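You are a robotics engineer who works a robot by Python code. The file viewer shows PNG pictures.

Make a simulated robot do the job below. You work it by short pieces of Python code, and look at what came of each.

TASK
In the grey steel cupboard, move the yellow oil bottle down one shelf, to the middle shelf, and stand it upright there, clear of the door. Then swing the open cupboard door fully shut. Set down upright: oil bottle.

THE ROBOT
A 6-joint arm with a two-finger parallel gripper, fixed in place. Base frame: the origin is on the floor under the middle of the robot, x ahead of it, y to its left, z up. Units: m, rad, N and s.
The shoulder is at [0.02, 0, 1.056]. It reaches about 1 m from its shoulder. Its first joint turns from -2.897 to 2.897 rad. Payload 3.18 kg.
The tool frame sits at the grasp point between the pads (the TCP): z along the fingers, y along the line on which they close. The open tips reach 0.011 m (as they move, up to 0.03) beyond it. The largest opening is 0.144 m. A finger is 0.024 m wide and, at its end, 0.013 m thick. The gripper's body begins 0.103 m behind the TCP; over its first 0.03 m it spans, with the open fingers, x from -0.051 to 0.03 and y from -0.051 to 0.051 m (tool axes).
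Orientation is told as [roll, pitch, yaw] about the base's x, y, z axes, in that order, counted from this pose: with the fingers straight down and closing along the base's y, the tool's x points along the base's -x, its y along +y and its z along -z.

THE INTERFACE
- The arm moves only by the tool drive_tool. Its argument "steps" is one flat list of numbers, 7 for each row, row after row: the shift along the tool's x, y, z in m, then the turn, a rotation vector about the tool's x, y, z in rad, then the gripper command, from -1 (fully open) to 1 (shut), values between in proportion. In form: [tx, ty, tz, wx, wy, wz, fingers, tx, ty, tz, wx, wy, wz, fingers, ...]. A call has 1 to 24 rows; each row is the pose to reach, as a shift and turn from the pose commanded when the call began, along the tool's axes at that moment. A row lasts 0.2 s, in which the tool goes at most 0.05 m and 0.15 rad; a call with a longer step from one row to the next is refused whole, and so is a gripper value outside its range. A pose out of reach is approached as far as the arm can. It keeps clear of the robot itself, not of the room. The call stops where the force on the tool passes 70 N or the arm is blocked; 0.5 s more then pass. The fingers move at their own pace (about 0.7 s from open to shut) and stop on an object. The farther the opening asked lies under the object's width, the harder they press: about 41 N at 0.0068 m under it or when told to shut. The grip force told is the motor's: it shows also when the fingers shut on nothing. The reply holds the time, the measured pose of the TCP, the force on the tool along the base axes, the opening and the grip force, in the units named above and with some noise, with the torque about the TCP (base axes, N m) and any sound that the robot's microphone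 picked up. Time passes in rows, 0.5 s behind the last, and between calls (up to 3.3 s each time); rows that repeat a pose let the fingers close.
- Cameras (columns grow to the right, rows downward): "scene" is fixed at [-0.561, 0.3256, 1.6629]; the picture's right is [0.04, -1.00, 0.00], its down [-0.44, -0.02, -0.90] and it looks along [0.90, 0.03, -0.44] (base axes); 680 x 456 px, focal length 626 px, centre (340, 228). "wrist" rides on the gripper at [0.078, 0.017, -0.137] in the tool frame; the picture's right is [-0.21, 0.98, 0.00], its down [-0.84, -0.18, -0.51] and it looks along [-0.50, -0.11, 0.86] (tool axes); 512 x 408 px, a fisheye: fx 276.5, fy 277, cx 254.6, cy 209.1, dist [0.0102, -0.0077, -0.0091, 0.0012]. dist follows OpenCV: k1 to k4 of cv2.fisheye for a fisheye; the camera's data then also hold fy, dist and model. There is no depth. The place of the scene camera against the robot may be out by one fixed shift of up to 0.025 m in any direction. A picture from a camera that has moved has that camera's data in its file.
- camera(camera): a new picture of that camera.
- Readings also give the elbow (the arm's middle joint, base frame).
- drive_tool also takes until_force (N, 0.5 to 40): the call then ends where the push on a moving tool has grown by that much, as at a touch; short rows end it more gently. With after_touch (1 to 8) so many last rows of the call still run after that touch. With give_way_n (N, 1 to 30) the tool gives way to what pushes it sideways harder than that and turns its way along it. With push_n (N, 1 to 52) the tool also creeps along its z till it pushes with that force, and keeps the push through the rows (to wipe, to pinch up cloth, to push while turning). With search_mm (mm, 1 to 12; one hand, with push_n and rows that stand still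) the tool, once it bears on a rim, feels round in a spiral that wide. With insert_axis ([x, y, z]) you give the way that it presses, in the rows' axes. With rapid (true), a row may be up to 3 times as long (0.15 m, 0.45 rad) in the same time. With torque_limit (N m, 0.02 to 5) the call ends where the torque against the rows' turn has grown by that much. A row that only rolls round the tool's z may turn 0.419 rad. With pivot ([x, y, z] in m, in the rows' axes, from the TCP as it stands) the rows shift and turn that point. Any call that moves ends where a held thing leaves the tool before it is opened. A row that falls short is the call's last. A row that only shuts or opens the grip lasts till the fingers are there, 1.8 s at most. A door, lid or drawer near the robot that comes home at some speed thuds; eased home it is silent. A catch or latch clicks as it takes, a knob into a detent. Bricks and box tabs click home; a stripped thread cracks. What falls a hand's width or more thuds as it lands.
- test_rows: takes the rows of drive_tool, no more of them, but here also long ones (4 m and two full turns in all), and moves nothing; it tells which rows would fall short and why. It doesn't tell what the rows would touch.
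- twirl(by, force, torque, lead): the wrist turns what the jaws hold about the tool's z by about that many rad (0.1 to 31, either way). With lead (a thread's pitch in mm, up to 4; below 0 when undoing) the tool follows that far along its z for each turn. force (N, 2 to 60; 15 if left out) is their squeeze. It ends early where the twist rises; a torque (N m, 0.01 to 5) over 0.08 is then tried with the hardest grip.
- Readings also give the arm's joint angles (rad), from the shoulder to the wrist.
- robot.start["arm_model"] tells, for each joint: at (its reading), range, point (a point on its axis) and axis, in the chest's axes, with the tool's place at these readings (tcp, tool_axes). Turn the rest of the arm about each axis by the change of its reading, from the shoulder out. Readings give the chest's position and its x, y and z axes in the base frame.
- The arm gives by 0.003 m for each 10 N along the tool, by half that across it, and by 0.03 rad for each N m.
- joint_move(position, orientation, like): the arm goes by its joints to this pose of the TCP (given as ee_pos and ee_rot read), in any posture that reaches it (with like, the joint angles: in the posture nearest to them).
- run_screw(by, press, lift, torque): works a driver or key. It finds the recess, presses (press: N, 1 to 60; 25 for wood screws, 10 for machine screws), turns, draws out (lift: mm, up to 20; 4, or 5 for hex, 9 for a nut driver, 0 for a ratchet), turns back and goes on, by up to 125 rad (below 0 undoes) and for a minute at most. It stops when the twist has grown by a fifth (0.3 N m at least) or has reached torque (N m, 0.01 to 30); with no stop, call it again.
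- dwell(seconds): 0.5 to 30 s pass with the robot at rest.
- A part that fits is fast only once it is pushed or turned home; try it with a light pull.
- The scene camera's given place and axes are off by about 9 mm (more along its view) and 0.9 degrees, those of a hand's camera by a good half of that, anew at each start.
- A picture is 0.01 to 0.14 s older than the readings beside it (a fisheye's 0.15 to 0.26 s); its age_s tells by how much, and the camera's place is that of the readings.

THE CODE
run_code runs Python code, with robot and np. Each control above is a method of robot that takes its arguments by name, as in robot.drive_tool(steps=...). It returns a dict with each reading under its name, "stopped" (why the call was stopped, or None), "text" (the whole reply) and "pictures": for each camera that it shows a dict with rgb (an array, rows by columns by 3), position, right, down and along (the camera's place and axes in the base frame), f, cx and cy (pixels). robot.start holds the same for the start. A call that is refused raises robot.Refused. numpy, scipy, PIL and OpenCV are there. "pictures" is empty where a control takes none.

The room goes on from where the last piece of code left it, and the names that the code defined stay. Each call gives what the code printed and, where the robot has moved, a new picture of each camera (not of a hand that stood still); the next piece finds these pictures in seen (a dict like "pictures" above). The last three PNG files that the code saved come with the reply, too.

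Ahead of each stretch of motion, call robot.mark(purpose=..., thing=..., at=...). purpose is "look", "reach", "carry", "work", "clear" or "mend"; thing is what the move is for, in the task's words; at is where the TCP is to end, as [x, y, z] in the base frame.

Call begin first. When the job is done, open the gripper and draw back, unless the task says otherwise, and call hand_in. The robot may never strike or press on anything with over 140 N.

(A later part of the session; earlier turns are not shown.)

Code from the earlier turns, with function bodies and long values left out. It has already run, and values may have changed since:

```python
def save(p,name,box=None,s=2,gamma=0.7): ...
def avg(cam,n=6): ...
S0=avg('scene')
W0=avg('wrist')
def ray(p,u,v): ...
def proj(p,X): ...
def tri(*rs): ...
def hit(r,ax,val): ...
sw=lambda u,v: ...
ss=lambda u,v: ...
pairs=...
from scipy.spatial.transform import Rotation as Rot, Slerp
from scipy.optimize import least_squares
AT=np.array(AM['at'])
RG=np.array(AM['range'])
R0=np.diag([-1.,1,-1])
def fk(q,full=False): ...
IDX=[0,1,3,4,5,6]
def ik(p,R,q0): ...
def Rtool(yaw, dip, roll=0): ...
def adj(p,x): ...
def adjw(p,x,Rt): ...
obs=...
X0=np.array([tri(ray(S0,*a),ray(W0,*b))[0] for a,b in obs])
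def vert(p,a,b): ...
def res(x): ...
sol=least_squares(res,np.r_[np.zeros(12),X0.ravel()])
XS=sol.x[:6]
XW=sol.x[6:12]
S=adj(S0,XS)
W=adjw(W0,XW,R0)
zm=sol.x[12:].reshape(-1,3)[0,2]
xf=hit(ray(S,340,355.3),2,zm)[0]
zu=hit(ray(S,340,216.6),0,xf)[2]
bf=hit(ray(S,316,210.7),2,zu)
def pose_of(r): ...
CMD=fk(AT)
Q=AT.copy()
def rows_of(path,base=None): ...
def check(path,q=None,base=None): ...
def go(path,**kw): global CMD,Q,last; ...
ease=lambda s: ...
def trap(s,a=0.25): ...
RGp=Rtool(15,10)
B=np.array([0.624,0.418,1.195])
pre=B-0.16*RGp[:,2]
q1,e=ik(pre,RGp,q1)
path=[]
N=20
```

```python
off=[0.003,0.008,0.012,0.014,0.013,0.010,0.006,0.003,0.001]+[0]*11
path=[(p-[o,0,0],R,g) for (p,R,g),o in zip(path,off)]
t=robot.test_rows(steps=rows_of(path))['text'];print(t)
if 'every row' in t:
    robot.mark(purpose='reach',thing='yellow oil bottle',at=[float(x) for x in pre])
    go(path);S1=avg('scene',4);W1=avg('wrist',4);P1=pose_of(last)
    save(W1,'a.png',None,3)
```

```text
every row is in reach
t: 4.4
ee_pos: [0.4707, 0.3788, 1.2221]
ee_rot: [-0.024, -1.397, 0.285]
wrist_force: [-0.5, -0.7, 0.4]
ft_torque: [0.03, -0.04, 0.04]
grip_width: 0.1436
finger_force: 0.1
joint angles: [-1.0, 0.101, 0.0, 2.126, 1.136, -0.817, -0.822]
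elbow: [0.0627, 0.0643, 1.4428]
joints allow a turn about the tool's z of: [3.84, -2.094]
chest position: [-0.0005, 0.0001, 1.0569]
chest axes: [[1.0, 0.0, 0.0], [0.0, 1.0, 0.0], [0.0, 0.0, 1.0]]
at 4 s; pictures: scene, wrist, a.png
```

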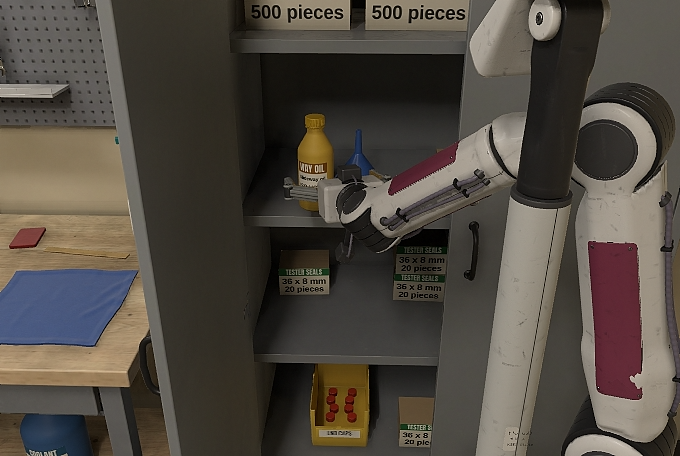

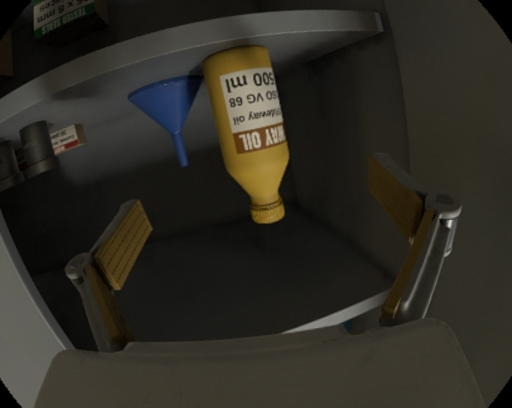

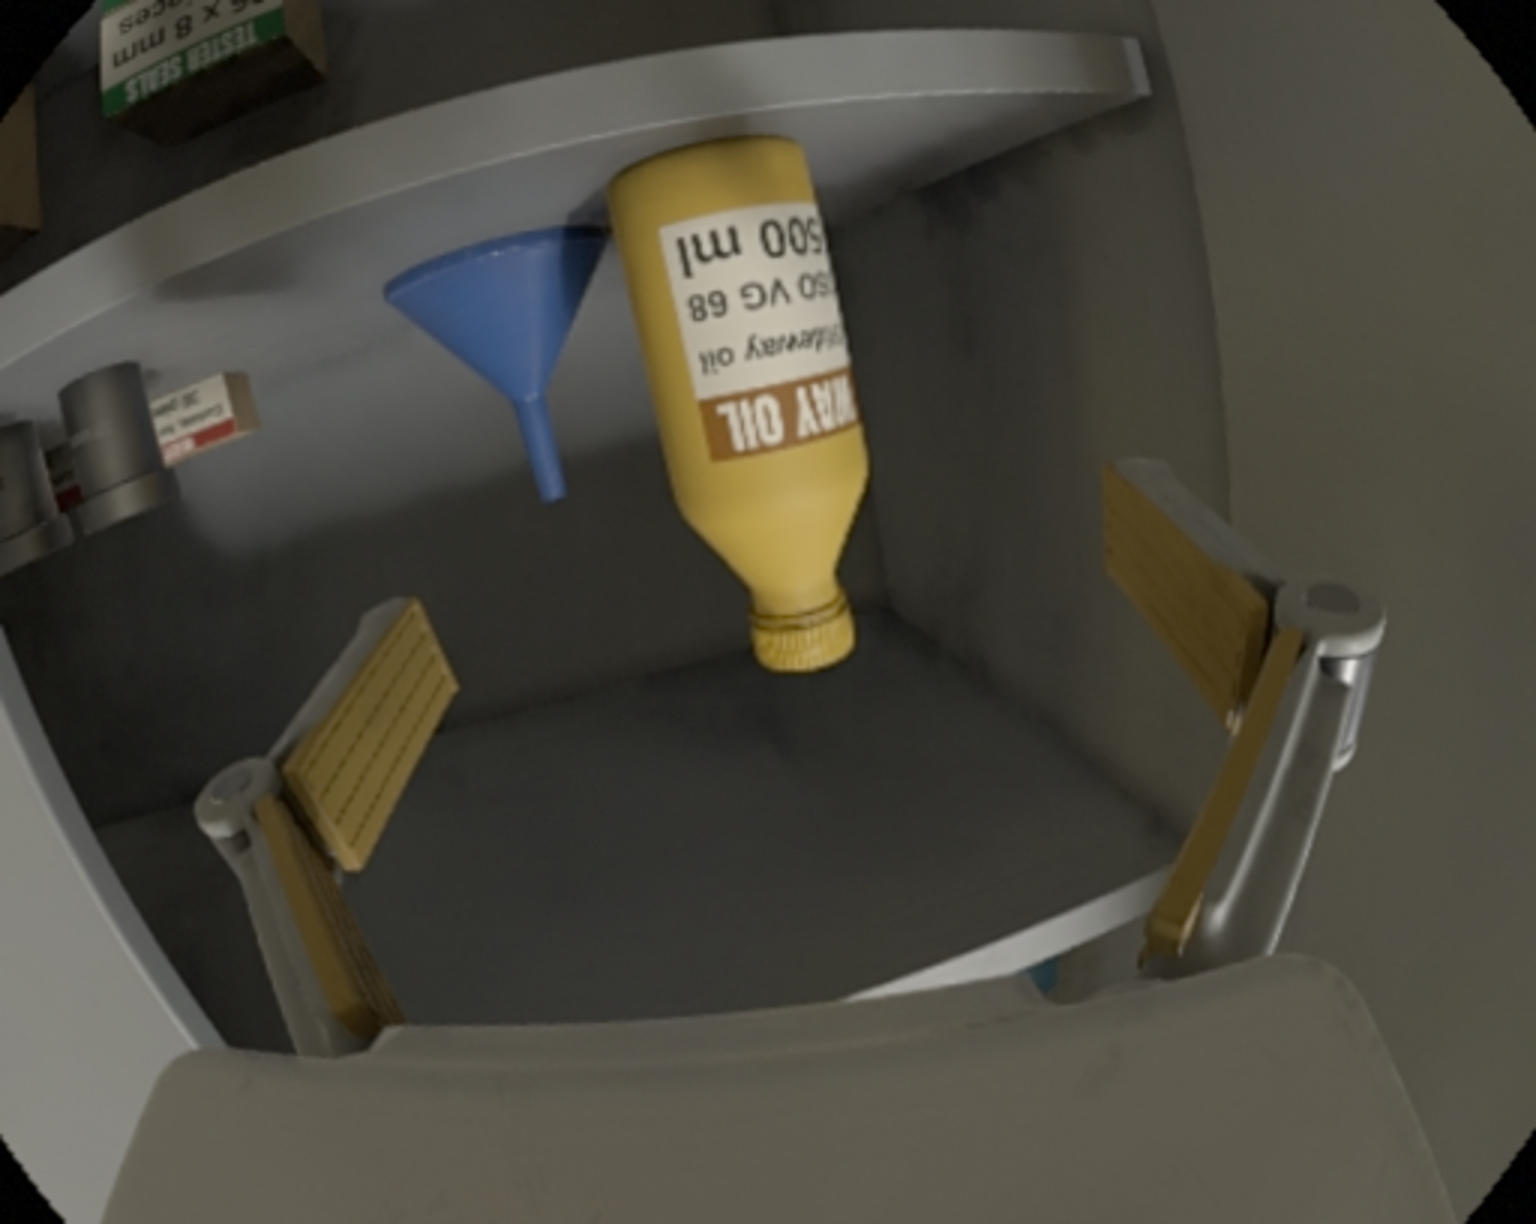

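```python
w3=lambda u,v:np.array([u/3-.5,v/3-.5]);s8=lambda u,v:np.array([280+u/8-.5,100+v/8-.5])
obs2=[(s8(630,234),w3(553,499)),(s8(376,500),w3(712,460)),(s8(378,796),w3(660,228)),(s8(376,584),w3(699,401)),(np.array([420+101/6-.5,140+95/6-.5]),w3(240,433)),(np.array([230+833/5-.5,230+82/5-.5]),w3(287,34))]
X2=np.array([tri(ray(S,*a),ray(W1,*b))[0] for a,b in obs2]);n0=len(sol.x)
shelfU=[w3(*a) for a in [(1130,97),(900,93),(700,115),(500,167),(300,231),(100,309)]]
shelfL=[w3(*a) for a in [(1122,37),(900,31),(700,48),(500,88),(300,152),(100,238)]]
def linedist(r,x,z):
    o,d=r;n=np.cross(d,[0,1,0]);n/=np.linalg.norm(n);return (np.array([x,0,z])-o)@n
def res2(x):
    r=list(res(x[:n0]));Sx=adj(S0,x[:6]);Wx=adjw(W1,x[6:12],P1[1]);Wa=adjw(W0,x[6:12],R0);xf,zu,th,zm=x[n0:n0+4]
    for (a,b),P in zip(obs2,x[n0+4:].reshape(-1,3)): r+=list((proj(Sx,P)-a)/0.6)+list((proj(Wx,P)-b)/0.8)
    r+=[linedist(ray(Wx,*a),xf,zu)/.001 for a in shelfU]+[linedist(ray(Wx,*a),xf,zu-th)/.001 for a in shelfL]
    r+=[linedist(ray(Sx,339.5,216.7),xf,zu)/.001,linedist(ray(Sx,339.5,227.2),xf,zu-th)/.001,linedist(ray(Sx,339.5,354.8),xf,zm)/.001,linedist(ray(Sx,339.5,363.3),xf,zm-th)/.001]
    r+=[linedist(ray(Wa,*a),xf,zm)/.0015 for a in [(338,200),(510,167.5)]]+[(x[14]-zm)/.001]
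    return np.array(r)
sol2=least_squares(res2,np.r_[sol.x,0.563,1.105,0.024,0.76,X2.ravel()]);print(sol2.cost,sol2.x[:12],sol2.x[n0:n0+4]);print(sol2.x[n0+4:].reshape(-1,3))
XS=sol2.x[:6];XW=sol2.x[6:12];xf,zu,th,zm=sol2.x[n0:n0+4];S=adj(S0,XS);W=adjw(W0,XW,R0);Wb=adjw(W1,XW,P1[1])
sil=[ray(Wb,*w3(*a)) for a in [(622,260),(648,370),(668,460),(815,200),(842,330),(862,430)]]+[ray(S,*s8(*a)) for a in [(141,500),(431,500),(148,750),(434,750)]]
def f(x): return [abs(np.cross(d[:2]/np.linalg.norm(d[:2]),x[:2]-o[:2]))-x[2] for o,d in sil]
b=least_squares(f,[0.62,0.418,0.036]);print('bottle',b.x,b.fun)
print('top',hit(ray(S,314.5,115.5),0,b.x[0]),'shoulder',hit(ray(Wb,*w3(868,470)),0,b.x[0]-0.015))
for z in [0.03,0.05]:print('floor',[hit(ray(W,*uv),2,z) for uv in [(383.5,87.5),(282.5,101.5),(174,126),(379,0)]])
print('shelf left end',hit(ray(Wb,*w3(1150,94)),0,xf),'door inner edge',hit(ray(Wb,*w3(1215,300)),0,0.54),'right door edge',hit(ray(Wb,*w3(100,850)),1,0.152),hit(ray(Wb,*w3(75,880)),1,0.152))
save(S1,'a.png',(260,130,420,290),6)
```

```text
11.623667125813911 [-0.0045  0.01   -0.0177 -0.001   0.0032 -0.0102 -0.0012  0.0012 -0.0006
  0.0016 -0.0057  0.0012] [0.5622 1.1056 0.023  0.7624]
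[[0.7454 0.3281 1.2299]
 [0.594  0.3912 1.2096]
 [0.591  0.3909 1.1314]
 [0.5898 0.3909 1.1892]
 [0.8165 0.1459 1.145 ]
 [0.7901 0.2315 0.9197]]
bottle [0.6215 0.4151 0.0361] [-0.0005 -0.0008 -0.0005 -0.0003 -0.0002  0.0001  0.0001  0.0007  0.0003
  0.0012]
top [0.6215 0.4147 1.2952] shoulder [0.6065 0.4479 1.2279]
floor [array([0.5359, 0.5704, 0.03  ]), array([0.5359, 0.153 , 0.03  ]), array([ 0.5328, -0.2845,  0.03  ]), array([0.1744, 0.6069, 0.03  ])]
floor [array([0.5326, 0.5612, 0.05  ]), array([0.5325, 0.1517, 0.05  ]), array([ 0.5295, -0.2776,  0.05  ]), array([0.1778, 0.5971, 0.05  ])]
shelf left end [0.5622 0.5672 1.1047] door inner edge [0.54   0.5603 1.1819] right door edge [0.5438 0.152  1.2658] [0.524  0.152  1.2652]
at 4 s; pictures: a.png
```

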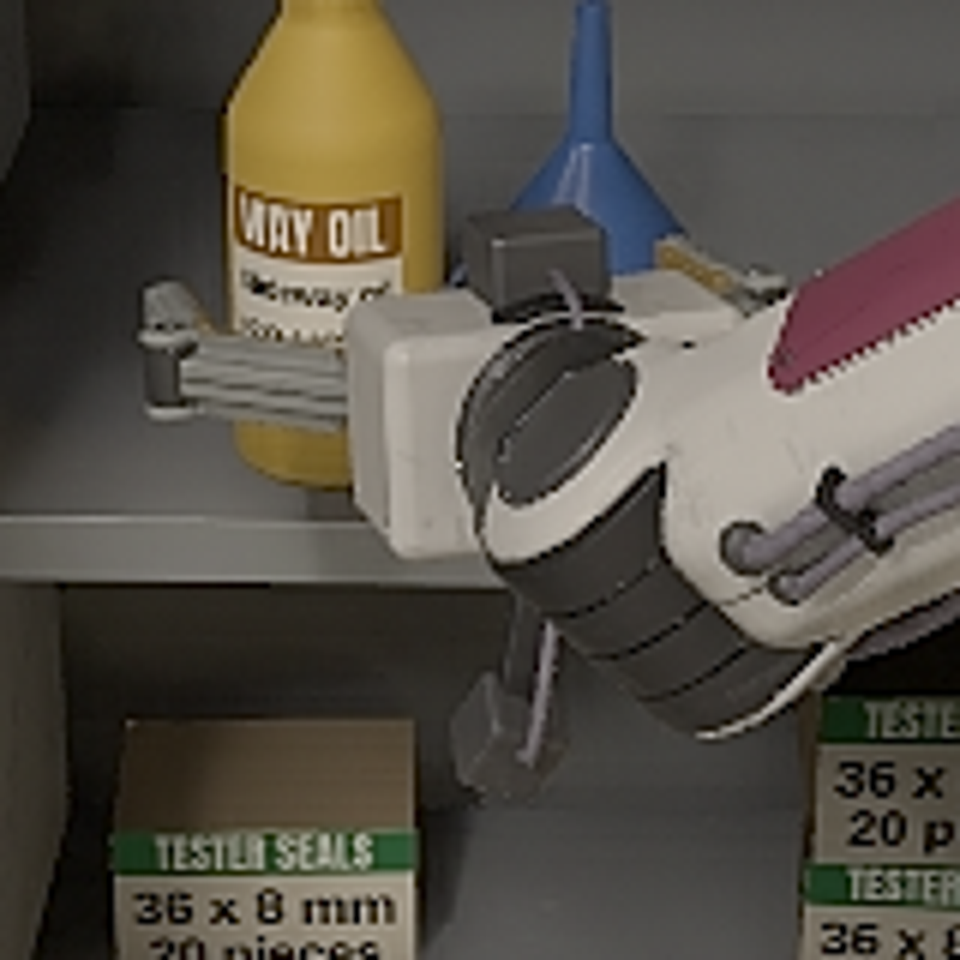

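```python
def seg(p0,R_0,p1,R_1,n,g0,g1=None,prof=ease):
    g1=g0 if g1 is None else g1;sl=Slerp([0,1],Rot.from_matrix([R_0,R_1]));out=[]
    for i in range(1,n+1):
        s=float(prof(i/n));out.append((p0+(p1-p0)*s,sl(min(s,1)).as_matrix(),g0+(g1-g0)*i/n))
    return out
gw=lambda w:1-2*w/0.144
G=np.array([0.6215,0.4151,1.193])+0.003*RGp[:,2]
robot.mark(purpose='reach',thing='yellow oil bottle',at=[float(x) for x in G])
path=seg(*CMD,G,RGp,8,-1,gw(0.115))+[(G,RGp,gw(0.09)),(G,RGp,gw(0.072)),(G,RGp,gw(0.058))]
go(path);W2=avg('wrist',3);P2=pose_of(last);save(W2,'a.png',None,2)
```

```text
t: 7.9
ee_pos: [0.6257, 0.4152, 1.1932]
ee_rot: [-0.01, -1.398, 0.269]
wrist_force: [-0.6, -0.3, -0.2]
mean force: [-0.09, -0.5, -0.02]
ft_torque: [0.0, 0.06, -0.01]
grip_width: 0.0698
finger_force: 40.6
joint angles: [-0.782, 0.426, 0.0, 1.751, 0.962, -0.646, -0.756]
elbow: [0.1607, 0.1387, 1.3996]
joints allow a turn about the tool's z of: [3.665, -2.269]
chest position: [-0.0005, 0.0001, 1.0569]
chest axes: [[1.0, 0.0, 0.0], [0.0, 1.0, 0.0], [0.0, 0.0, 1.0]]
at 8 s; pictures: scene, wrist, a.png
```

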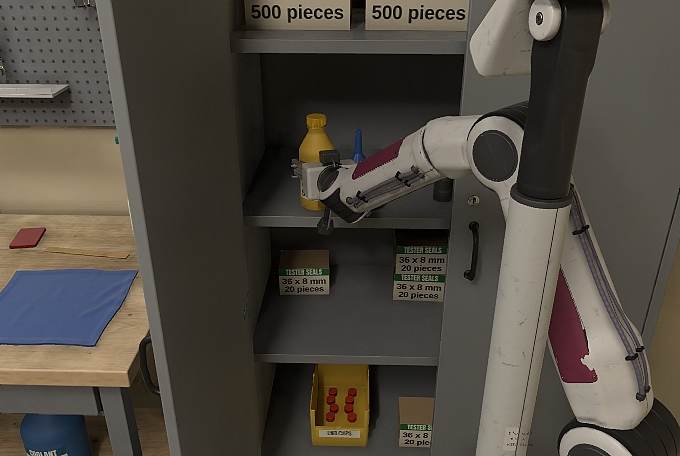

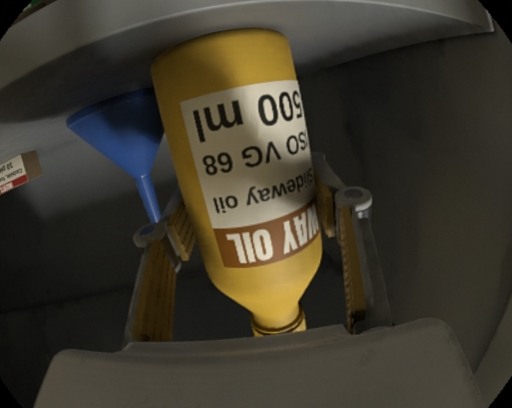

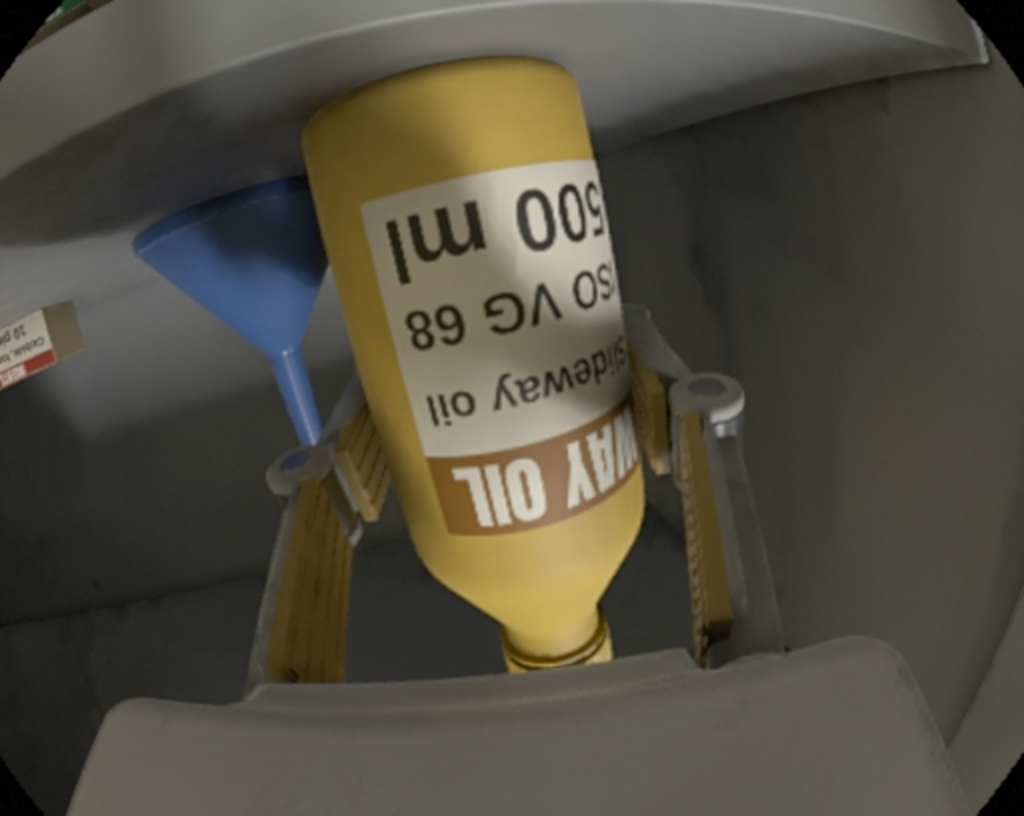

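```python
def blend(pts,rad):
    pts=[np.array(p,float) for p in pts];out=[pts[0]]
    for i in range(1,len(pts)-1):
        a,b,c=pts[i-1:i+2];r=rad[i-1];r1,r2=(r,r) if np.isscalar(r) else r
        A=b+(a-b)/np.linalg.norm(a-b)*r1;C=b+(c-b)/np.linalg.norm(c-b)*r2
        out+=[(1-t)**2*A+2*t*(1-t)*b+t*t*C for t in np.linspace(0,1,20)]
    out=np.array(out+[pts[-1]]);L=np.r_[0,np.cumsum(np.linalg.norm(np.diff(out,axis=0),axis=1))]
    return (lambda s:np.array([np.interp(s*L[-1],L,out[:,k]) for k in range(3)])),L[-1]
zp=G[2]-(zu-zm);PL=np.array([0.66,0.39,zp]);gh=gw(0.058)
cv,L=blend([G,G+[0,0,0.03],[0.48,0.372,G[2]+0.03],[0.48,0.345,zp+0.03],PL+[0,0,0.03],PL+[0,0,0.011]],[(0.02,0.03),(0.05,0.07),(0.07,0.05),(0.05,0.017)])
N=24;path=[(cv(trap(i/N,0.28)),RGp,gh) for i in range(1,N+1)]
print(L,zp);check(path);print(robot.test_rows(steps=rows_of(path))['text'])
```

```text
0.6665562800950711 0.8492029719564684
[0.624 0.416 1.195] d 0.003 a 0.000 e 0.0000 [-0.78  0.42  1.75  0.96 -0.64 -0.76] W [0.37 0.35 1.24] fR [0.658 0.332 1.193] fL [0.612 0.506 1.193]
[0.624 0.416 1.204] d 0.009 a 0.000 e 0.0000 [-0.78  0.41  1.74  0.99 -0.62 -0.79] W [0.37 0.35 1.25] fR [0.658 0.332 1.202] fL [0.611 0.506 1.202]
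[0.618 0.414 1.216] d 0.014 a 0.000 e 0.0000 [-0.79  0.38  1.74  1.03 -0.62 -0.83] W [0.37 0.35 1.26] fR [0.652 0.33  1.215] fL [0.606 0.504 1.215]
[0.6   0.409 1.222] d 0.020 a 0.000 e 0.0000 [-0.81  0.34  1.79  1.04 -0.63 -0.84] W [0.35 0.34 1.27] fR [0.634 0.324 1.22 ] fL [0.588 0.498 1.22 ]
[0.576 0.401 1.222] d 0.026 a 0.000 e 0.0000 [-0.83  0.29  1.87  1.04 -0.67 -0.82] W [0.32 0.33 1.27] fR [0.609 0.317 1.221] fL [0.563 0.491 1.221]
[0.545 0.392 1.222] d 0.032 a 0.000 e 0.0000 [-0.87  0.23  1.96  1.05 -0.71 -0.81] W [0.29 0.32 1.27] fR [0.579 0.308 1.221] fL [0.533 0.482 1.221]
[0.51  0.381 1.22 ] d 0.037 a 0.000 e 0.0000 [-0.92  0.16  2.06  1.07 -0.76 -0.79] W [0.26 0.31 1.27] fR [0.544 0.297 1.218] fL [0.498 0.471 1.218]
[0.486 0.371 1.193] d 0.037 a 0.000 e 0.0000 [-0.96  0.15  2.16  1.03 -0.83 -0.69] W [0.23 0.3  1.24] fR [0.52  0.287 1.191] fL [0.473 0.461 1.191]
[0.48  0.367 1.155] d 0.038 a 0.000 e 0.0000 [-0.97  0.2   2.24  0.94 -0.9  -0.56] W [0.23 0.3  1.2 ] fR [0.514 0.283 1.153] fL [0.467 0.456 1.153]
[0.48  0.364 1.117] d 0.039 a 0.000 e 0.0000 [-0.96  0.28  2.28  0.87 -0.98 -0.44] W [0.23 0.3  1.16] fR [0.514 0.28  1.115] fL [0.467 0.453 1.115]
[0.48  0.361 1.078] d 0.039 a 0.000 e 0.0000 [-0.96  0.36  2.32  0.81 -1.06 -0.33] W [0.23 0.29 1.12] fR [0.514 0.277 1.077] fL [0.467 0.45  1.077]
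[0.48  0.358 1.04 ] d 0.039 a 0.000 e 0.0000 [-0.95  0.46  2.35  0.76 -1.14 -0.23] W [0.23 0.29 1.09] fR [0.514 0.274 1.038] fL [0.467 0.447 1.038]
[0.48  0.355 1.002] d 0.039 a 0.000 e 0.0000 [-0.95  0.57  2.36  0.72 -1.23 -0.15] W [0.23 0.29 1.05] fR [0.514 0.27  1.   ] fL [0.467 0.444 1.   ]
[0.48  0.352 0.963] d 0.039 a 0.000 e 0.0000 [-0.94  0.67  2.36  0.69 -1.31 -0.07] W [0.23 0.28 1.01] fR [0.514 0.267 0.961] fL [0.467 0.441 0.961]
[0.482 0.349 0.925] d 0.039 a 0.000 e 0.0000 [-0.93  0.79  2.34  0.67 -1.38 -0.01] W [0.23 0.28 0.97] fR [0.516 0.265 0.923] fL [0.469 0.439 0.923]
[0.498 0.35  0.89 ] d 0.038 a 0.000 e 0.0000 [-0.9   0.89  2.27  0.64 -1.41  0.01] W [0.24 0.28 0.94] fR [0.531 0.266 0.888] fL [0.485 0.44  0.888]
[0.533 0.358 0.879] d 0.038 a 0.000 e 0.0000 [-0.84  0.93  2.17  0.58 -1.36 -0.02] W [0.28 0.29 0.93] fR [0.566 0.274 0.877] fL [0.52  0.448 0.877]
[0.569 0.367 0.879] d 0.037 a 0.000 e 0.0000 [-0.79  0.95  2.07  0.54 -1.29 -0.06] W [0.32 0.3  0.93] fR [0.602 0.283 0.877] fL [0.556 0.457 0.877]
[0.599 0.375 0.879] d 0.032 a 0.000 e 0.0000 [-0.76  0.97  1.98  0.52 -1.23 -0.1 ] W [0.35 0.31 0.93] fR [0.633 0.291 0.877] fL [0.586 0.465 0.877]
[0.624 0.381 0.879] d 0.026 a 0.000 e 0.0000 [-0.73  0.99  1.9   0.5  -1.17 -0.12] W [0.37 0.31 0.93] fR [0.658 0.297 0.877] fL [0.611 0.471 0.877]
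[0.644 0.386 0.876] d 0.020 a 0.000 e 0.0000 [-0.71  1.01  1.84  0.49 -1.13 -0.14] W [0.39 0.32 0.92] fR [0.677 0.302 0.874] fL [0.631 0.476 0.874]
[0.656 0.389 0.87 ] d 0.014 a 0.000 e 0.0000 [-0.7   1.03  1.79  0.48 -1.11 -0.15] W [0.4  0.32 0.92] fR [0.69  0.305 0.869] fL [0.643 0.479 0.869]
[0.66  0.39  0.863] d 0.008 a 0.000 e 0.0000 [-0.69  1.06  1.77  0.48 -1.11 -0.15] W [0.41 0.32 0.91] fR [0.694 0.306 0.861] fL [0.647 0.48  0.861]
[0.66 0.39 0.86] d 0.003 a 0.000 e 0.0000 [-0.69  1.06  1.76  0.48 -1.11 -0.15] W [0.41 0.32 0.91] fR [0.694 0.306 0.858] fL [0.647 0.48  0.858]
every row is in reach
at 8 s; pictures: scene, wrist
```

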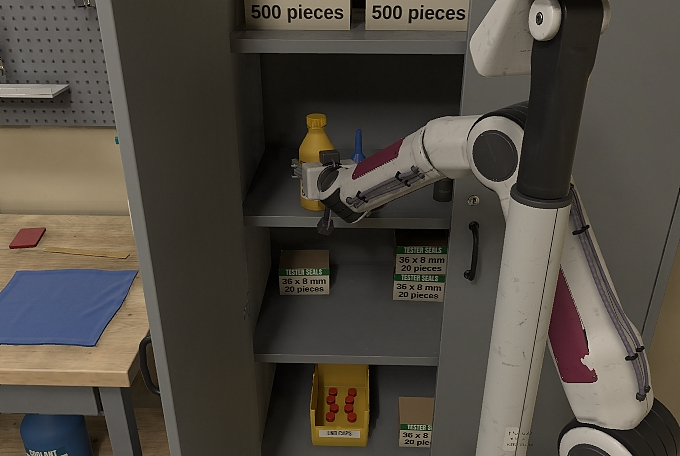

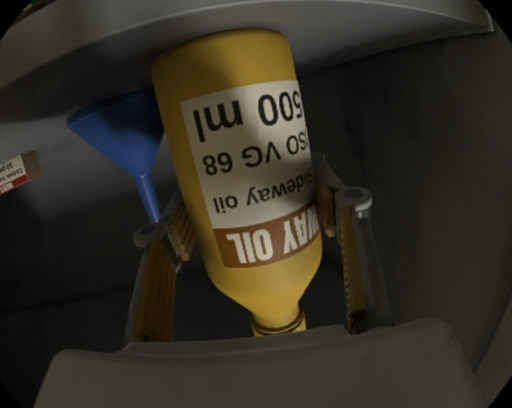

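```python
robot.mark(purpose='carry',thing='yellow oil bottle',at=[float(x) for x in PL])
go(path);W3=avg('wrist',3);P3=pose_of(last);save(W3,'a.png',None,2)
```

```text
t: 13.2
ee_pos: [0.6599, 0.3897, 0.8608]
ee_rot: [-0.003, -1.395, 0.262]
wrist_force: [-0.4, 0.1, -3.0]
ft_torque: [-0.02, -0.01, -0.04]
grip_width: 0.0698
finger_force: 41.2
joint angles: [-0.696, 1.059, 0.0, 1.765, 0.485, -1.108, -0.148]
elbow: [0.2977, 0.2328, 1.2194]
joints allow a turn about the tool's z of: [3.142, -2.793]
chest position: [-0.0005, 0.0001, 1.0569]
chest axes: [[1.0, 0.0, 0.0], [0.0, 1.0, 0.0], [0.0, 0.0, 1.0]]
at 13 s; pictures: scene, wrist, a.png
```

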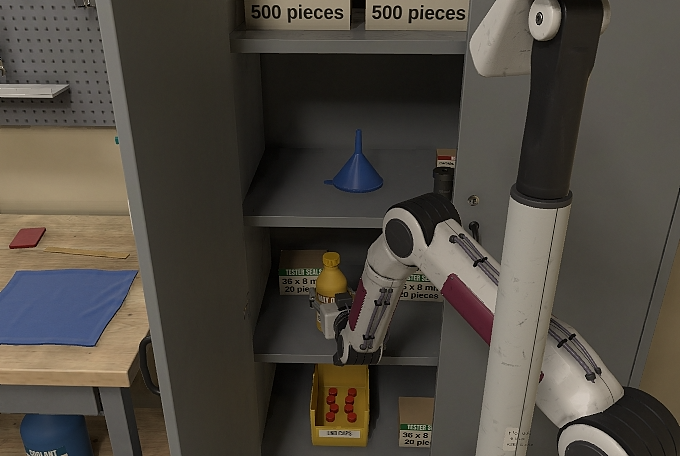

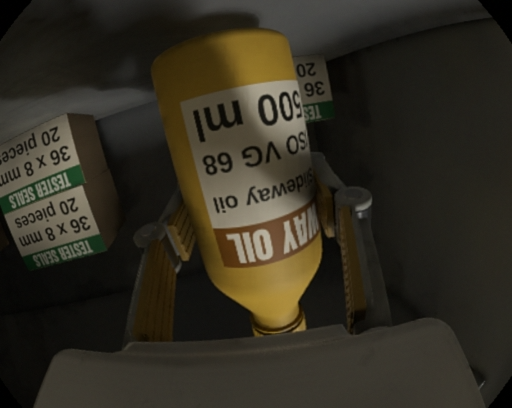

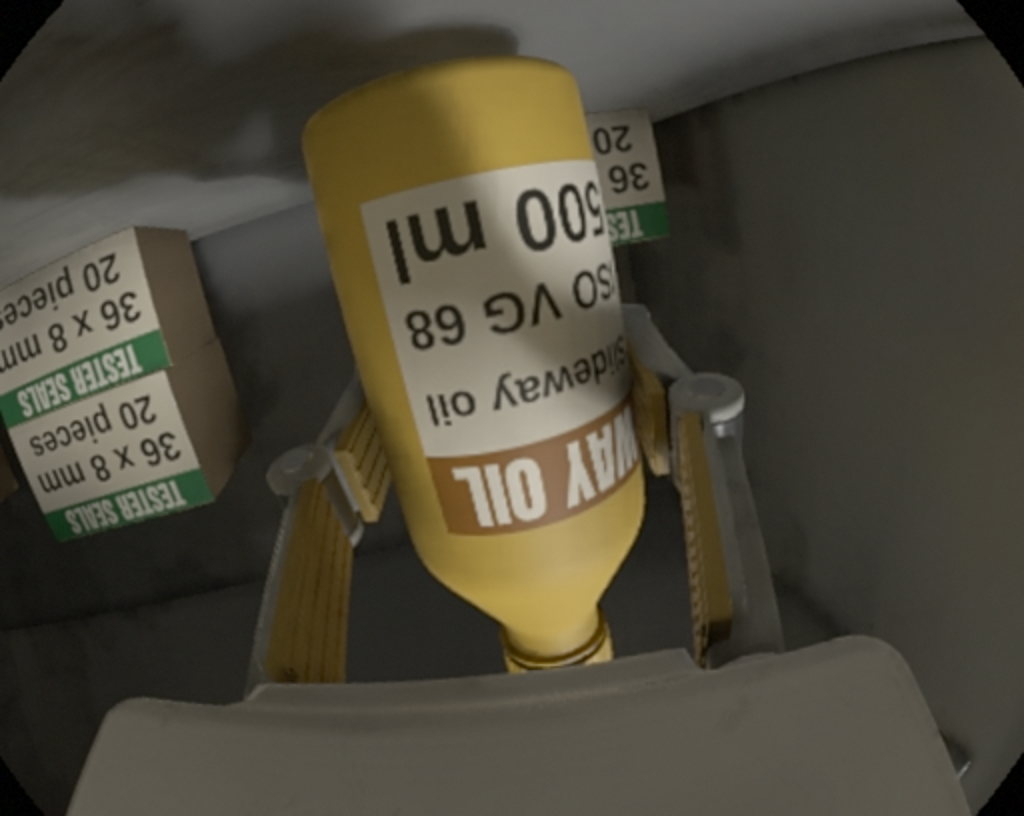

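```python
p0=CMD[0]
go([(p0-[0,0,d],RGp,gh) for d in [0.003,0.006,0.008,0.010,0.012,0.014,0.016,0.018,0.020]],until_force=3.0)
```

```text
t: 15.6
ee_pos: [0.6607, 0.3915, 0.8463]
ee_rot: [-0.002, -1.396, 0.262]
wrist_force: [1.3, 0.1, 0.3]
ft_torque: [0.01, -0.06, -0.01]
grip_width: 0.0698
finger_force: 41.1
joint angles: [-0.696, 1.096, 0.0, 1.744, 0.48, -1.126, -0.14]
elbow: [0.302, 0.2356, 1.2041]
joints allow a turn about the tool's z of: [3.142, -2.793]
chest position: [-0.0005, 0.0001, 1.0569]
chest axes: [[1.0, 0.0, 0.0], [0.0, 1.0, 0.0], [0.0, 0.0, 1.0]]
stopped in row 9: the force on the tool changed by as much as was asked; the commanded pose now lies on the row's line, as far along as the tool got
at 16 s; pictures: scene, wrist
```

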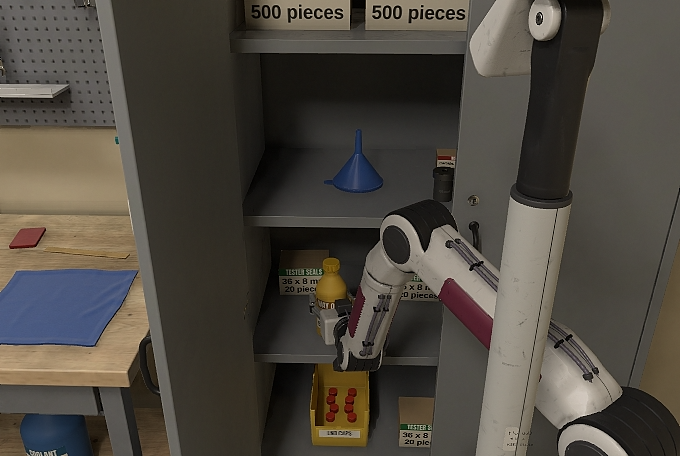

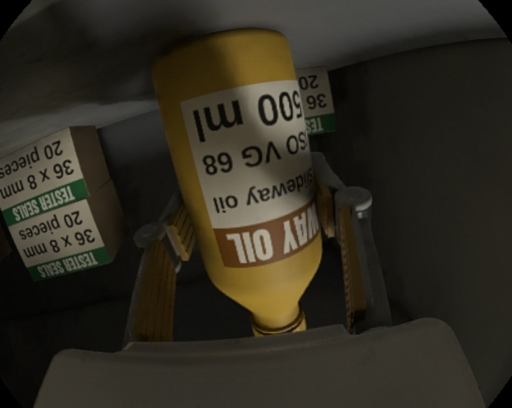

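```python
CMD=(np.array([0.66,0.39,0.8463]),RGp)
for q2,q4 in [(0.9,1.2),(0.5,1.3),(0.1,2.1)]:
  for a in [55,62,70,78,86,94,102,110,120]:
    q=np.array([-np.radians(a),q2,0,q4,1.2,-1.1,-0.9]);p,R=fk(q)
    t=robot.test_rows(steps=rows_of([(pre,RGp,1),(p,R,1)]))
    print(q2,q4,a,fk(q,True)[2][5].round(2),t['text'])
```

```text
0.9 1.2 55 [0.39 0.53 1.13] every row is in reach
0.9 1.2 62 [0.32 0.57 1.13] every row is in reach
0.9 1.2 70 [0.24 0.6  1.13] every row is in reach
0.9 1.2 78 [0.15 0.63 1.13] every row is in reach
0.9 1.2 86 [0.06 0.64 1.13] every row is in reach
0.9 1.2 94 [-0.02  0.64  1.13] every row is in reach
0.9 1.2 102 [-0.11  0.63  1.13] would fall short: row 2 (row 2: the arm would meet the robot's body; short by 0.252 m and 0.244 rad; no clear posture reaches the last pose from here; it does with the tool turned by [-0.262, 0.227, 0.384] rad about the base axes)
0.9 1.2 110 [-0.2   0.6   1.13] would fall short: row 2 (row 2: the arm would meet the robot's body; short by 0.373 m and 0.384 rad; no clear posture reaches the last pose from here)
0.9 1.2 120 [-0.3   0.56  1.13] would fall short: row 2 (row 2: the arm would meet the robot's body; short by 0.503 m and 0.559 rad; no clear posture reaches the last pose from here)
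0.5 1.3 55 [0.34 0.46 1.34] every row is in reach
0.5 1.3 62 [0.28 0.49 1.34] every row is in reach
0.5 1.3 70 [0.21 0.52 1.34] every row is in reach
0.5 1.3 78 [0.14 0.55 1.34] every row is in reach
0.5 1.3 86 [0.06 0.56 1.34] every row is in reach
0.5 1.3 94 [-0.02  0.56  1.34] would fall short: row 2 (row 2: the arm would meet the robot's body; short by 0.074 m and 0.087 rad; no clear posture reaches the last pose from here; it does with the tool turned by [-0.105, 0.07, 0.227] rad about the base axes)
0.5 1.3 102 [-0.1   0.55  1.34] would fall short: row 2 (row 2: the arm would meet the robot's body; short by 0.21 m and 0.279 rad; no clear posture reaches the last pose from here; it does with the tool turned by [0.035, -0.175, 0.489] rad about the base axes)
0.5 1.3 110 [-0.17  0.52  1.34] would fall short: row 2 (row 2: the arm would meet the robot's body; short by 0.3 m and 0.384 rad; no clear posture reaches the last pose from here)
0.5 1.3 120 [-0.26  0.48  1.34] would fall short: row 2 (row 2: the arm would meet the robot's body; short by 0.424 m and 0.559 rad; no clear posture reaches the last pose from here)
0.1 2.1 55 [0.23 0.3  1.28] every row is in reach
0.1 2.1 62 [0.19 0.33 1.28] every row is in reach
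0.1 2.1 70 [0.15 0.35 1.28] every row is in reach
0.1 2.1 78 [0.1  0.36 1.28] every row is in reach
0.1 2.1 86 [0.05 0.37 1.28] every row is in reach
0.1 2.1 94 [-0.01  0.37  1.28] would fall short: row 2 (row 2: the arm would meet the robot's body; short by 0.017 m and 0.017 rad; no clear posture reaches the last pose from here; it does with the tool turned by [-0.122, 0.157, 0.175] rad about the base axes)
0.1 2.1 102 [-0.06  0.36  1.28] would fall short: row 2 (row 2: the arm would meet the robot's body; short by 0.097 m and 0.14 rad; no clear posture reaches the last pose from here; it does with the tool turned by [0.0, 0.017, 0.262] rad about the base axes)
0.1 2.1 110 [-0.11  0.35  1.28] would fall short: row 2 (row 2: the arm would meet the robot's body; short by 0.169 m and 0.262 rad; no clear posture reaches the last pose from here; it does with the tool turned by [-0.017, 0.017, 0.524] rad about the base axes)
0.1 2.1 120 [-0.17  0.32  1.28] would fall short: row 2 (row 2: the arm would meet the robot's body; short by 0.268 m and 0.419 rad; no clear posture reaches the last pose from here)
at 16 s; pictures: scene, wrist
```

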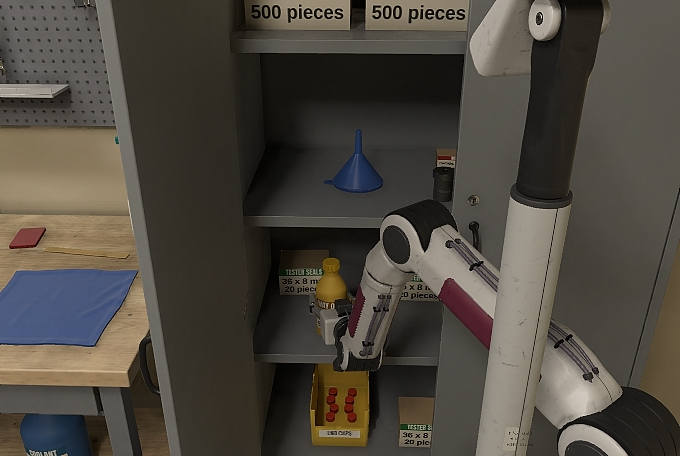

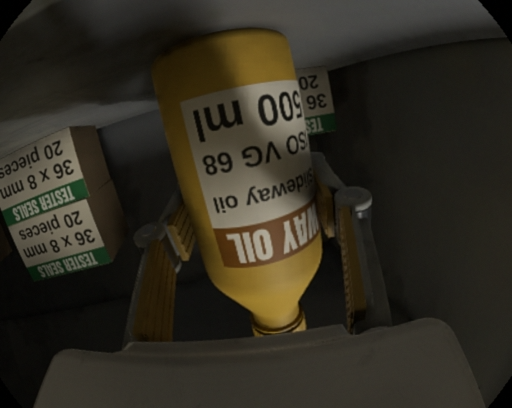

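```python
def okq(q2,q4,a):
    qa=np.array([-np.radians(70),q2,0,q4,1.2,-1.1,-0.9]);q=qa.copy();q[0]=-np.radians(a)
    return 'every row' in robot.test_rows(steps=rows_of([(*fk(qa),1),(*fk(q),1)]))['text']
for q2,q4 in [(-0.3,2.2),(0,2.1),(0.3,1.8),(0.5,1.3),(0.5,2.0),(0.7,1.0),(0.7,1.8),(0.9,0.8),(0.9,1.6),(1.1,0.8),(1.3,0.8),(1.3,1.4),(1.5,0.8),(1.8,0.6)]:
    lo,hi=78,130
    for _ in range(6):
        m=(lo+hi)/2
        if okq(q2,q4,m): lo=m
        else: hi=m
    print(q2,q4,round(lo,1),fk(np.array([-np.radians(lo),q2,0,q4,0,0,0]),True)[2][5].round(3))
```

```text
-0.3 2.2 93.4 [0.005 0.251 1.371]
0 2.1 93.4 [-0.001  0.347  1.313]
0.3 1.8 90.2 [0.019 0.463 1.284]
0.5 1.3 90.2 [0.018 0.559 1.344]
0.5 2.0 90.2 [0.019 0.454 1.136]
0.7 1.0 94.2 [-0.026  0.62   1.327]
0.7 1.8 94.2 [-0.018  0.513  1.086]
0.9 0.8 94.2 [-0.03   0.669  1.265]
0.9 1.6 94.2 [-0.022  0.562  1.024]
1.1 0.8 94.2 [-0.032  0.697  1.128]
1.3 0.8 94.2 [-0.032  0.697  0.988]
1.3 1.4 94.2 [-0.022  0.566  0.837]
1.5 0.8 94.2 [-0.03  0.67  0.85]
1.8 0.6 94.2 [-0.027  0.628  0.707]
at 16 s; pictures: scene, wrist
```

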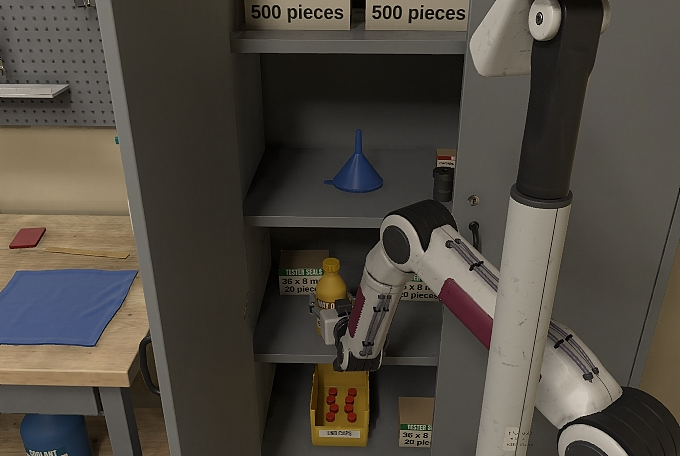

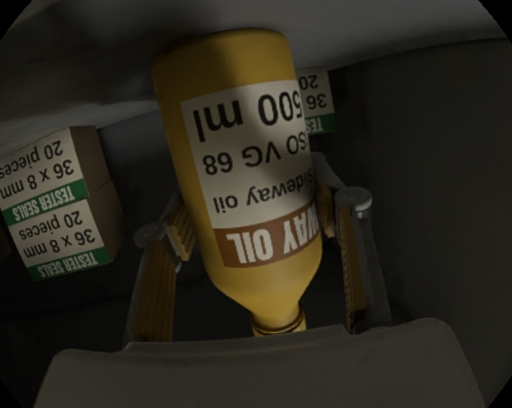

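```python
H=np.array([0.535,0.571]);DW=0.425;DT=0.010  # hinge on the door's mid-plane, width, half thickness
def dframe(t):
    t=np.radians(t);return np.array([-np.sin(t),-np.cos(t)]),np.array([-np.cos(t),np.sin(t)])
TS=np.array([[0,0,0.016,.014],[0,.013,-.033,.017],[0,-.013,-.033,.017],[0,.022,-.07,.018],[0,-.022,-.07,.018]]+[[x,y,z,.028] for x in(-.025,.012) for y in(-.036,.036) for z in(-.122,-.16)]+[[-.04,0,-.125,.025],[.08,.017,-.145,.028],[0,0,-.21,.045],[0,0,-.266,.06]])
def spheres(q):
    p,R,pts,Ts=fk(q,True);C=p+TS[:,:3]@R.T
    ex=[pts[5]+(pts[4]-pts[5])*s for s in(.25,.5,.75,1)]+[pts[3],(pts[3]+pts[1])/2,.75*pts[3]+.25*pts[1]]
    return np.vstack([C,ex]),np.r_[TS[:,3],.058,.058,.058,.058,.075,.075,.075]
def sdbox(P,lo,hi):
    d=np.maximum(lo-P,P-hi);return np.linalg.norm(np.maximum(d,0),axis=1)+np.minimum(d.max(1),0)
def clear(q,t):
    C,r=spheres(q);u,n=dframe(t);D=np.c_[(C[:,:2]-H)@u,(C[:,:2]-H)@n,C[:,2]]
    d1=sdbox(D,np.array([0,-DT,0]),np.array([DW,DT,2]))-r
    d2=sdbox(D,np.array([.36,0,.985]),np.array([.395,DT+.042,1.125]))-r
    d3=np.minimum(sdbox(C,np.array([.522,-.3,0]),np.array([1,.152,2])),sdbox(C,np.array([.56,0,0]),np.array([1,.6,2])))-r
    d4=np.minimum(sdbox(C,np.array([.48,.09,.98]),np.array([.53,.13,1.18])),sdbox(C,np.array([.28,.72,0]),np.array([1,2,.92])))-r
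    return d1,np.minimum(np.minimum(d2,d3),d4)
def alim(q2): return np.radians(89+3.5*np.clip((q2-0.6)/0.15,0,1))
def full(x):
    q=np.zeros(7);q[IDX]=x;return q
def tipgoal(t,rc,zc,gap=0):
    u,n=dframe(t);return np.r_[H+rc*u+(DT+.014+gap)*n,zc]
def plan_push(zc,qi,qe,rc=0.385):
    ths=np.linspace(99,0,12)
    def f(x):
        X=x.reshape(-1,6);r=[]
        for t,xx in zip(ths,X):
            q=full(xx);p,R=fk(q);r+=list((p+0.016*R[:,2]-tipgoal(t,rc,zc))*100)
            d1,d2=clear(q,t);m=np.r_[-1,.003,.003,.012,.012,np.full(len(d1)-5,.03)]
            r+=list(np.minimum(d1-m,0)*50)+list(np.minimum(d2[1:]-np.maximum(m[1:],0),0)*50)+[max(0,-q[0]-alim(q[1]))*50]
        r+=list(np.diff(X,axis=0).ravel())+list(2*np.diff(X,2,axis=0).ravel())
        return np.array(r)
    x0=np.linspace(qi,qe,len(ths)).ravel();lo=np.tile(RG[IDX,0]+.08,len(ths));hi=np.tile(RG[IDX,1]-.08,len(ths))
    s=least_squares(f,np.clip(x0,lo+1e-3,hi-1e-3),bounds=(lo,hi),max_nfev=18);X=s.x.reshape(-1,6);print('zc',zc,'cost',s.cost)
    for t,xx in list(zip(ths,X))[::2]+[(0,X[-1])]:
        q=full(xx);p,R,pts,_=fk(q,True);z=R[:,2];d1,d2=clear(q,t)
        print(int(t),xx.round(2),'W',pts[5].round(2),'yaw %.0f dip %.0f'%(np.degrees(np.arctan2(z[1],z[0])),-np.degrees(np.arcsin(z[2]))),'x',R[:,0].round(1),'cl %.3f %.3f %.3f'%(d1[0],d1[5:].min(),d2[5:].min()))
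    return ths,X
import time;t0=time.time()
up=plan_push(1.45,[-1.6,.9,.9,.6,-1.8,0],[-.6,0,2.1,.6,-.9,0]);print(time.time()-t0)
```

```text
zc 1.45 cost 20.73055965566229
99 [-1.63  1.14  0.4   0.67 -1.76  0.8 ] W [-0.02  0.71  1.23] yaw -16 dip -50 x [-0.5  0.6  0.6] cl 0.003 0.005 0.135
81 [-1.59  0.38  1.92  0.5  -1.93  1.82] W [0.01 0.46 1.21] yaw 33 dip -58 x [-0.9  0.1  0.4] cl 0.008 -0.019 0.108
63 [-1.55 -0.26  2.41  0.57 -1.35  2.02] W [0.02 0.24 1.29] yaw 49 dip -34 x [-0.7 -0.   0.7] cl 0.001 0.027 0.197
45 [-1.47 -0.44  2.48  0.79 -1.32  1.91] W [0.04 0.18 1.31] yaw 32 dip -30 x [-0.6  0.1  0.8] cl 0.001 0.044 0.209
27 [-1.21 -0.4   2.42  0.89 -1.33  1.86] W [0.09 0.19 1.32] yaw 12 dip -27 x [-0.5  0.3  0.8] cl -0.000 0.073 0.213
9 [-0.89 -0.22  2.23  0.91 -1.26  1.83] W [0.19 0.21 1.34] yaw -4 dip -23 x [-0.3  0.4  0.8] cl 0.000 0.100 0.165
0 [-0.76 -0.1   2.11  0.89 -1.2   1.83] W [0.25 0.22 1.34] yaw -8 dip -22 x [-0.3  0.5  0.8] cl 0.000 0.096 0.109
3.789860486984253
at 16 s; pictures: none, as the robot has not moved
```

```python
def show(t,q):
    p,R,pts,_=fk(q,True);z=R[:,2];d1,d2=clear(q,t)
    print(int(t),q[IDX].round(2),'P',p.round(3),'W',pts[5].round(2),'yaw %.0f dip %.0f'%(np.degrees(np.arctan2(z[1],z[0])),-np.degrees(np.arcsin(z[2]))),'x',R[:,0].round(1),'cl %.3f %.3f %.3f %.3f'%(d1[0],d1[1:5].min(),d1[5:].min(),d2[1:].min()))
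def plan_push(zc,qi,qe,rc=0.39,nf=120):
    ths=np.linspace(98,0,15)
    def f(x):
        X=x.reshape(-1,6);r=[]
        for t,xx in zip(ths,X):
            q=full(xx);p,R=fk(q);r+=list((p+0.016*R[:,2]-tipgoal(t,rc,zc))*40)
            d1,d2=clear(q,t);m=np.r_[-1,.003,.003,.012,.012,np.full(len(d1)-5,.025)]
            r+=list(np.minimum(d1-m,0)*25)+list(np.minimum(d2[1:]-np.maximum(m[1:],0),0)*25)+[max(0,-q[0]-alim(q[1]))*20]
        r+=list(np.diff(X,axis=0).ravel())+list(1.5*np.diff(X,2,axis=0).ravel())+list(0.15*(X[0]-qi))
        return np.array(r)
    x0=np.linspace(qi,qe,len(ths)).ravel();lo=np.tile(RG[IDX,0]+.08,len(ths));hi=np.tile(RG[IDX,1]-.08,len(ths))
    s=least_squares(f,np.clip(x0,lo+1e-3,hi-1e-3),bounds=(lo,hi),max_nfev=nf,ftol=1e-4);X=s.x.reshape(-1,6);print('zc',zc,'cost',s.cost)
    for t,xx in list(zip(ths,X))[::2]: show(t,full(xx))
    return ths,X
t0=time.time()
up=plan_push(1.52,[-1.6,.8,.9,.6,-1.7,1],[-.6,0,2.1,.6,-.9,1],nf=45);print(time.time()-t0)
dn=plan_push(0.72,[-1.6,1.3,1.0,-.7,.8,0],[-.6,.7,2.2,.5,-.5,0],nf=45);print(time.time()-t0)
dn2=plan_push(1.17,[-1.6,.7,.8,2.4,-1.6,-1],[-.6,0,1.9,2,-.7,-1.5],nf=45);print(time.time()-t0)
```

```text
zc 1.52 cost 3.9337395583199584
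98 [-1.63  1.05  0.42  0.61 -1.65  0.86] P [0.136 0.655 1.505] W [-0.02  0.69  1.29] yaw -13 dip -53 x [-0.6  0.6  0.5] cl 0.002 -0.007 0.004 0.168
84 [-1.61  0.69  1.1   0.61 -1.93  1.1 ] P [0.142 0.577 1.517] W [-0.    0.62  1.3 ] yaw -16 dip -56 x [-0.7  0.5  0.5] cl 0.020 0.017 0.013 0.164
70 [-1.58  0.22  1.92  0.55 -1.93  1.32] P [0.147 0.466 1.51 ] W [0.02 0.43 1.28] yaw 16 dip -59 x [-0.8  0.5  0.4] cl 0.010 -0.000 -0.008 0.150
56 [-1.56  0.02  2.13  0.7  -1.93  1.4 ] P [0.186 0.372 1.507] W [0.03 0.35 1.3 ] yaw 8 dip -52 x [-0.7  0.5  0.5] cl 0.002 0.006 0.013 0.175
42 [-1.43 -0.07  2.18  0.81 -1.92  1.42] P [0.245 0.298 1.508] W [0.06 0.32 1.31] yaw -5 dip -47 x [-0.6  0.6  0.6] cl -0.000 0.021 0.039 0.192
28 [-1.21 -0.08  2.13  0.87 -1.86  1.42] P [0.32  0.242 1.509] W [0.13 0.3  1.33] yaw -18 dip -43 x [-0.4  0.7  0.6] cl -0.000 0.030 0.062 0.211
14 [-0.97 -0.01  2.02  0.89 -1.74  1.42] P [0.406 0.204 1.51 ] W [0.22 0.29 1.34] yaw -26 dip -39 x [-0.2  0.7  0.6] cl 0.000 0.028 0.062 0.131
0 [-0.77  0.11  1.85  0.86 -1.57  1.42] P [0.499 0.187 1.51 ] W [0.31 0.28 1.35] yaw -27 dip -37 x [-0.1  0.8  0.6] cl 0.000 0.023 0.055 0.048
8.243151664733887
zc 0.72 cost 6.941255377804585
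98 [-1.63  1.17  1.23 -0.82  0.88 -0.28] P [0.134 0.652 0.734] W [-0.01  0.63  0.95] yaw 7 dip 56 x [ 0.7 -0.6  0.4] cl 0.002 -0.011 0.005 0.098
84 [-1.62  1.07  1.47 -0.76  0.88 -0.88] P [0.131 0.566 0.732] W [-0.01  0.58  0.96] yaw -7 dip 57 x [ 0.8 -0.   0.5] cl 0.011 0.001 -0.010 0.061
70 [-1.61  1.    1.74 -0.82  0.88 -0.94] P [0.15  0.464 0.732] W [-0.    0.52  0.94] yaw -20 dip 52 x [0.8 0.2 0.5] cl 0.001 0.006 0.019 0.062
56 [-1.56  0.98  1.93 -0.92  0.88 -0.61] P [0.189 0.378 0.731] W [0.03 0.46 0.92] yaw -27 dip 47 x [ 0.8 -0.   0.6] cl 0.000 0.018 0.037 0.068
42 [-1.31  0.92  2.04 -0.88  0.78 -0.2 ] P [0.25  0.304 0.733] W [0.13 0.42 0.94] yaw -44 dip 51 x [ 0.5 -0.6  0.6] cl -0.000 0.026 0.025 0.063
28 [-0.76  0.69  2.49  0.14 -0.29  0.13] P [0.298 0.25  0.74 ] W [0.24 0.21 1.  ] yaw 35 dip 75 x [-0.9 -0.5 -0.3] cl 0.033 0.021 -0.008 0.009
14 [-0.78  0.88  2.42  0.78 -0.78  0.28] P [0.408 0.199 0.733] W [0.24 0.22 0.94] yaw -7 dip 51 x [-0.8  0.2 -0.6] cl -0.000 0.027 0.045 0.075
0 [-0.71  1.01  2.21  0.94 -0.94  0.33] P [0.499 0.184 0.73 ] W [0.3  0.24 0.9 ] yaw -16 dip 39 x [-0.5  0.4 -0.8] cl 0.000 0.029 0.063 0.043
15.176713705062866
zc 1.17 cost 1.1200833943452457
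98 [-1.64  0.95  0.3   2.47 -1.85 -1.15] P [0.134 0.652 1.18 ] W [-0.03  0.65  1.39] yaw 1 dip 53 x [-0.7  0.5 -0.5] cl 0.002 -0.010 0.002 0.069
84 [-1.62  0.75  0.71  2.54 -1.93 -1.  ] P [0.135 0.562 1.181] W [-0.01  0.62  1.4 ] yaw -23 dip 54 x [-0.6  0.6 -0.6] cl 0.005 0.006 0.013 0.069
70 [-1.53  0.54  1.07  2.67 -1.93 -0.92] P [0.154 0.467 1.183] W [0.04 0.57 1.4 ] yaw -44 dip 55 x [-0.6  0.6 -0.6] cl 0.000 0.017 0.027 0.068
56 [-1.42  0.41  1.32  2.67 -1.93 -0.88] P [0.193 0.381 1.182] W [0.1  0.52 1.39] yaw -57 dip 50 x [-0.5  0.6 -0.6] cl 0.000 0.027 0.046 0.065
42 [-1.27  0.35  1.48  2.59 -1.92 -0.86] P [0.251 0.308 1.181] W [0.17 0.48 1.36] yaw -65 dip 44 x [-0.4  0.6 -0.7] cl -0.000 0.026 0.050 0.061
28 [-1.1   0.33  1.57  2.46 -1.86 -0.84] P [0.326 0.25  1.18 ] W [0.24 0.44 1.34] yaw -67 dip 38 x [-0.2  0.6 -0.8] cl -0.000 0.019 0.037 0.058
14 [-0.95  0.36  1.58  2.29 -1.73 -0.82] P [0.411 0.21  1.179] W [0.31 0.41 1.33] yaw -63 dip 34 x [-0.1  0.6 -0.8] cl -0.000 0.013 0.027 0.054
0 [-0.83  0.41  1.55  2.12 -1.56 -0.81] P [0.502 0.193 1.178] W [0.37 0.38 1.31] yaw -55 dip 29 x [-0.   0.6 -0.8] cl 0.001 0.011 0.024 0.046
23.932384252548218
at 16 s; pictures: none, as the robot has not moved
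```

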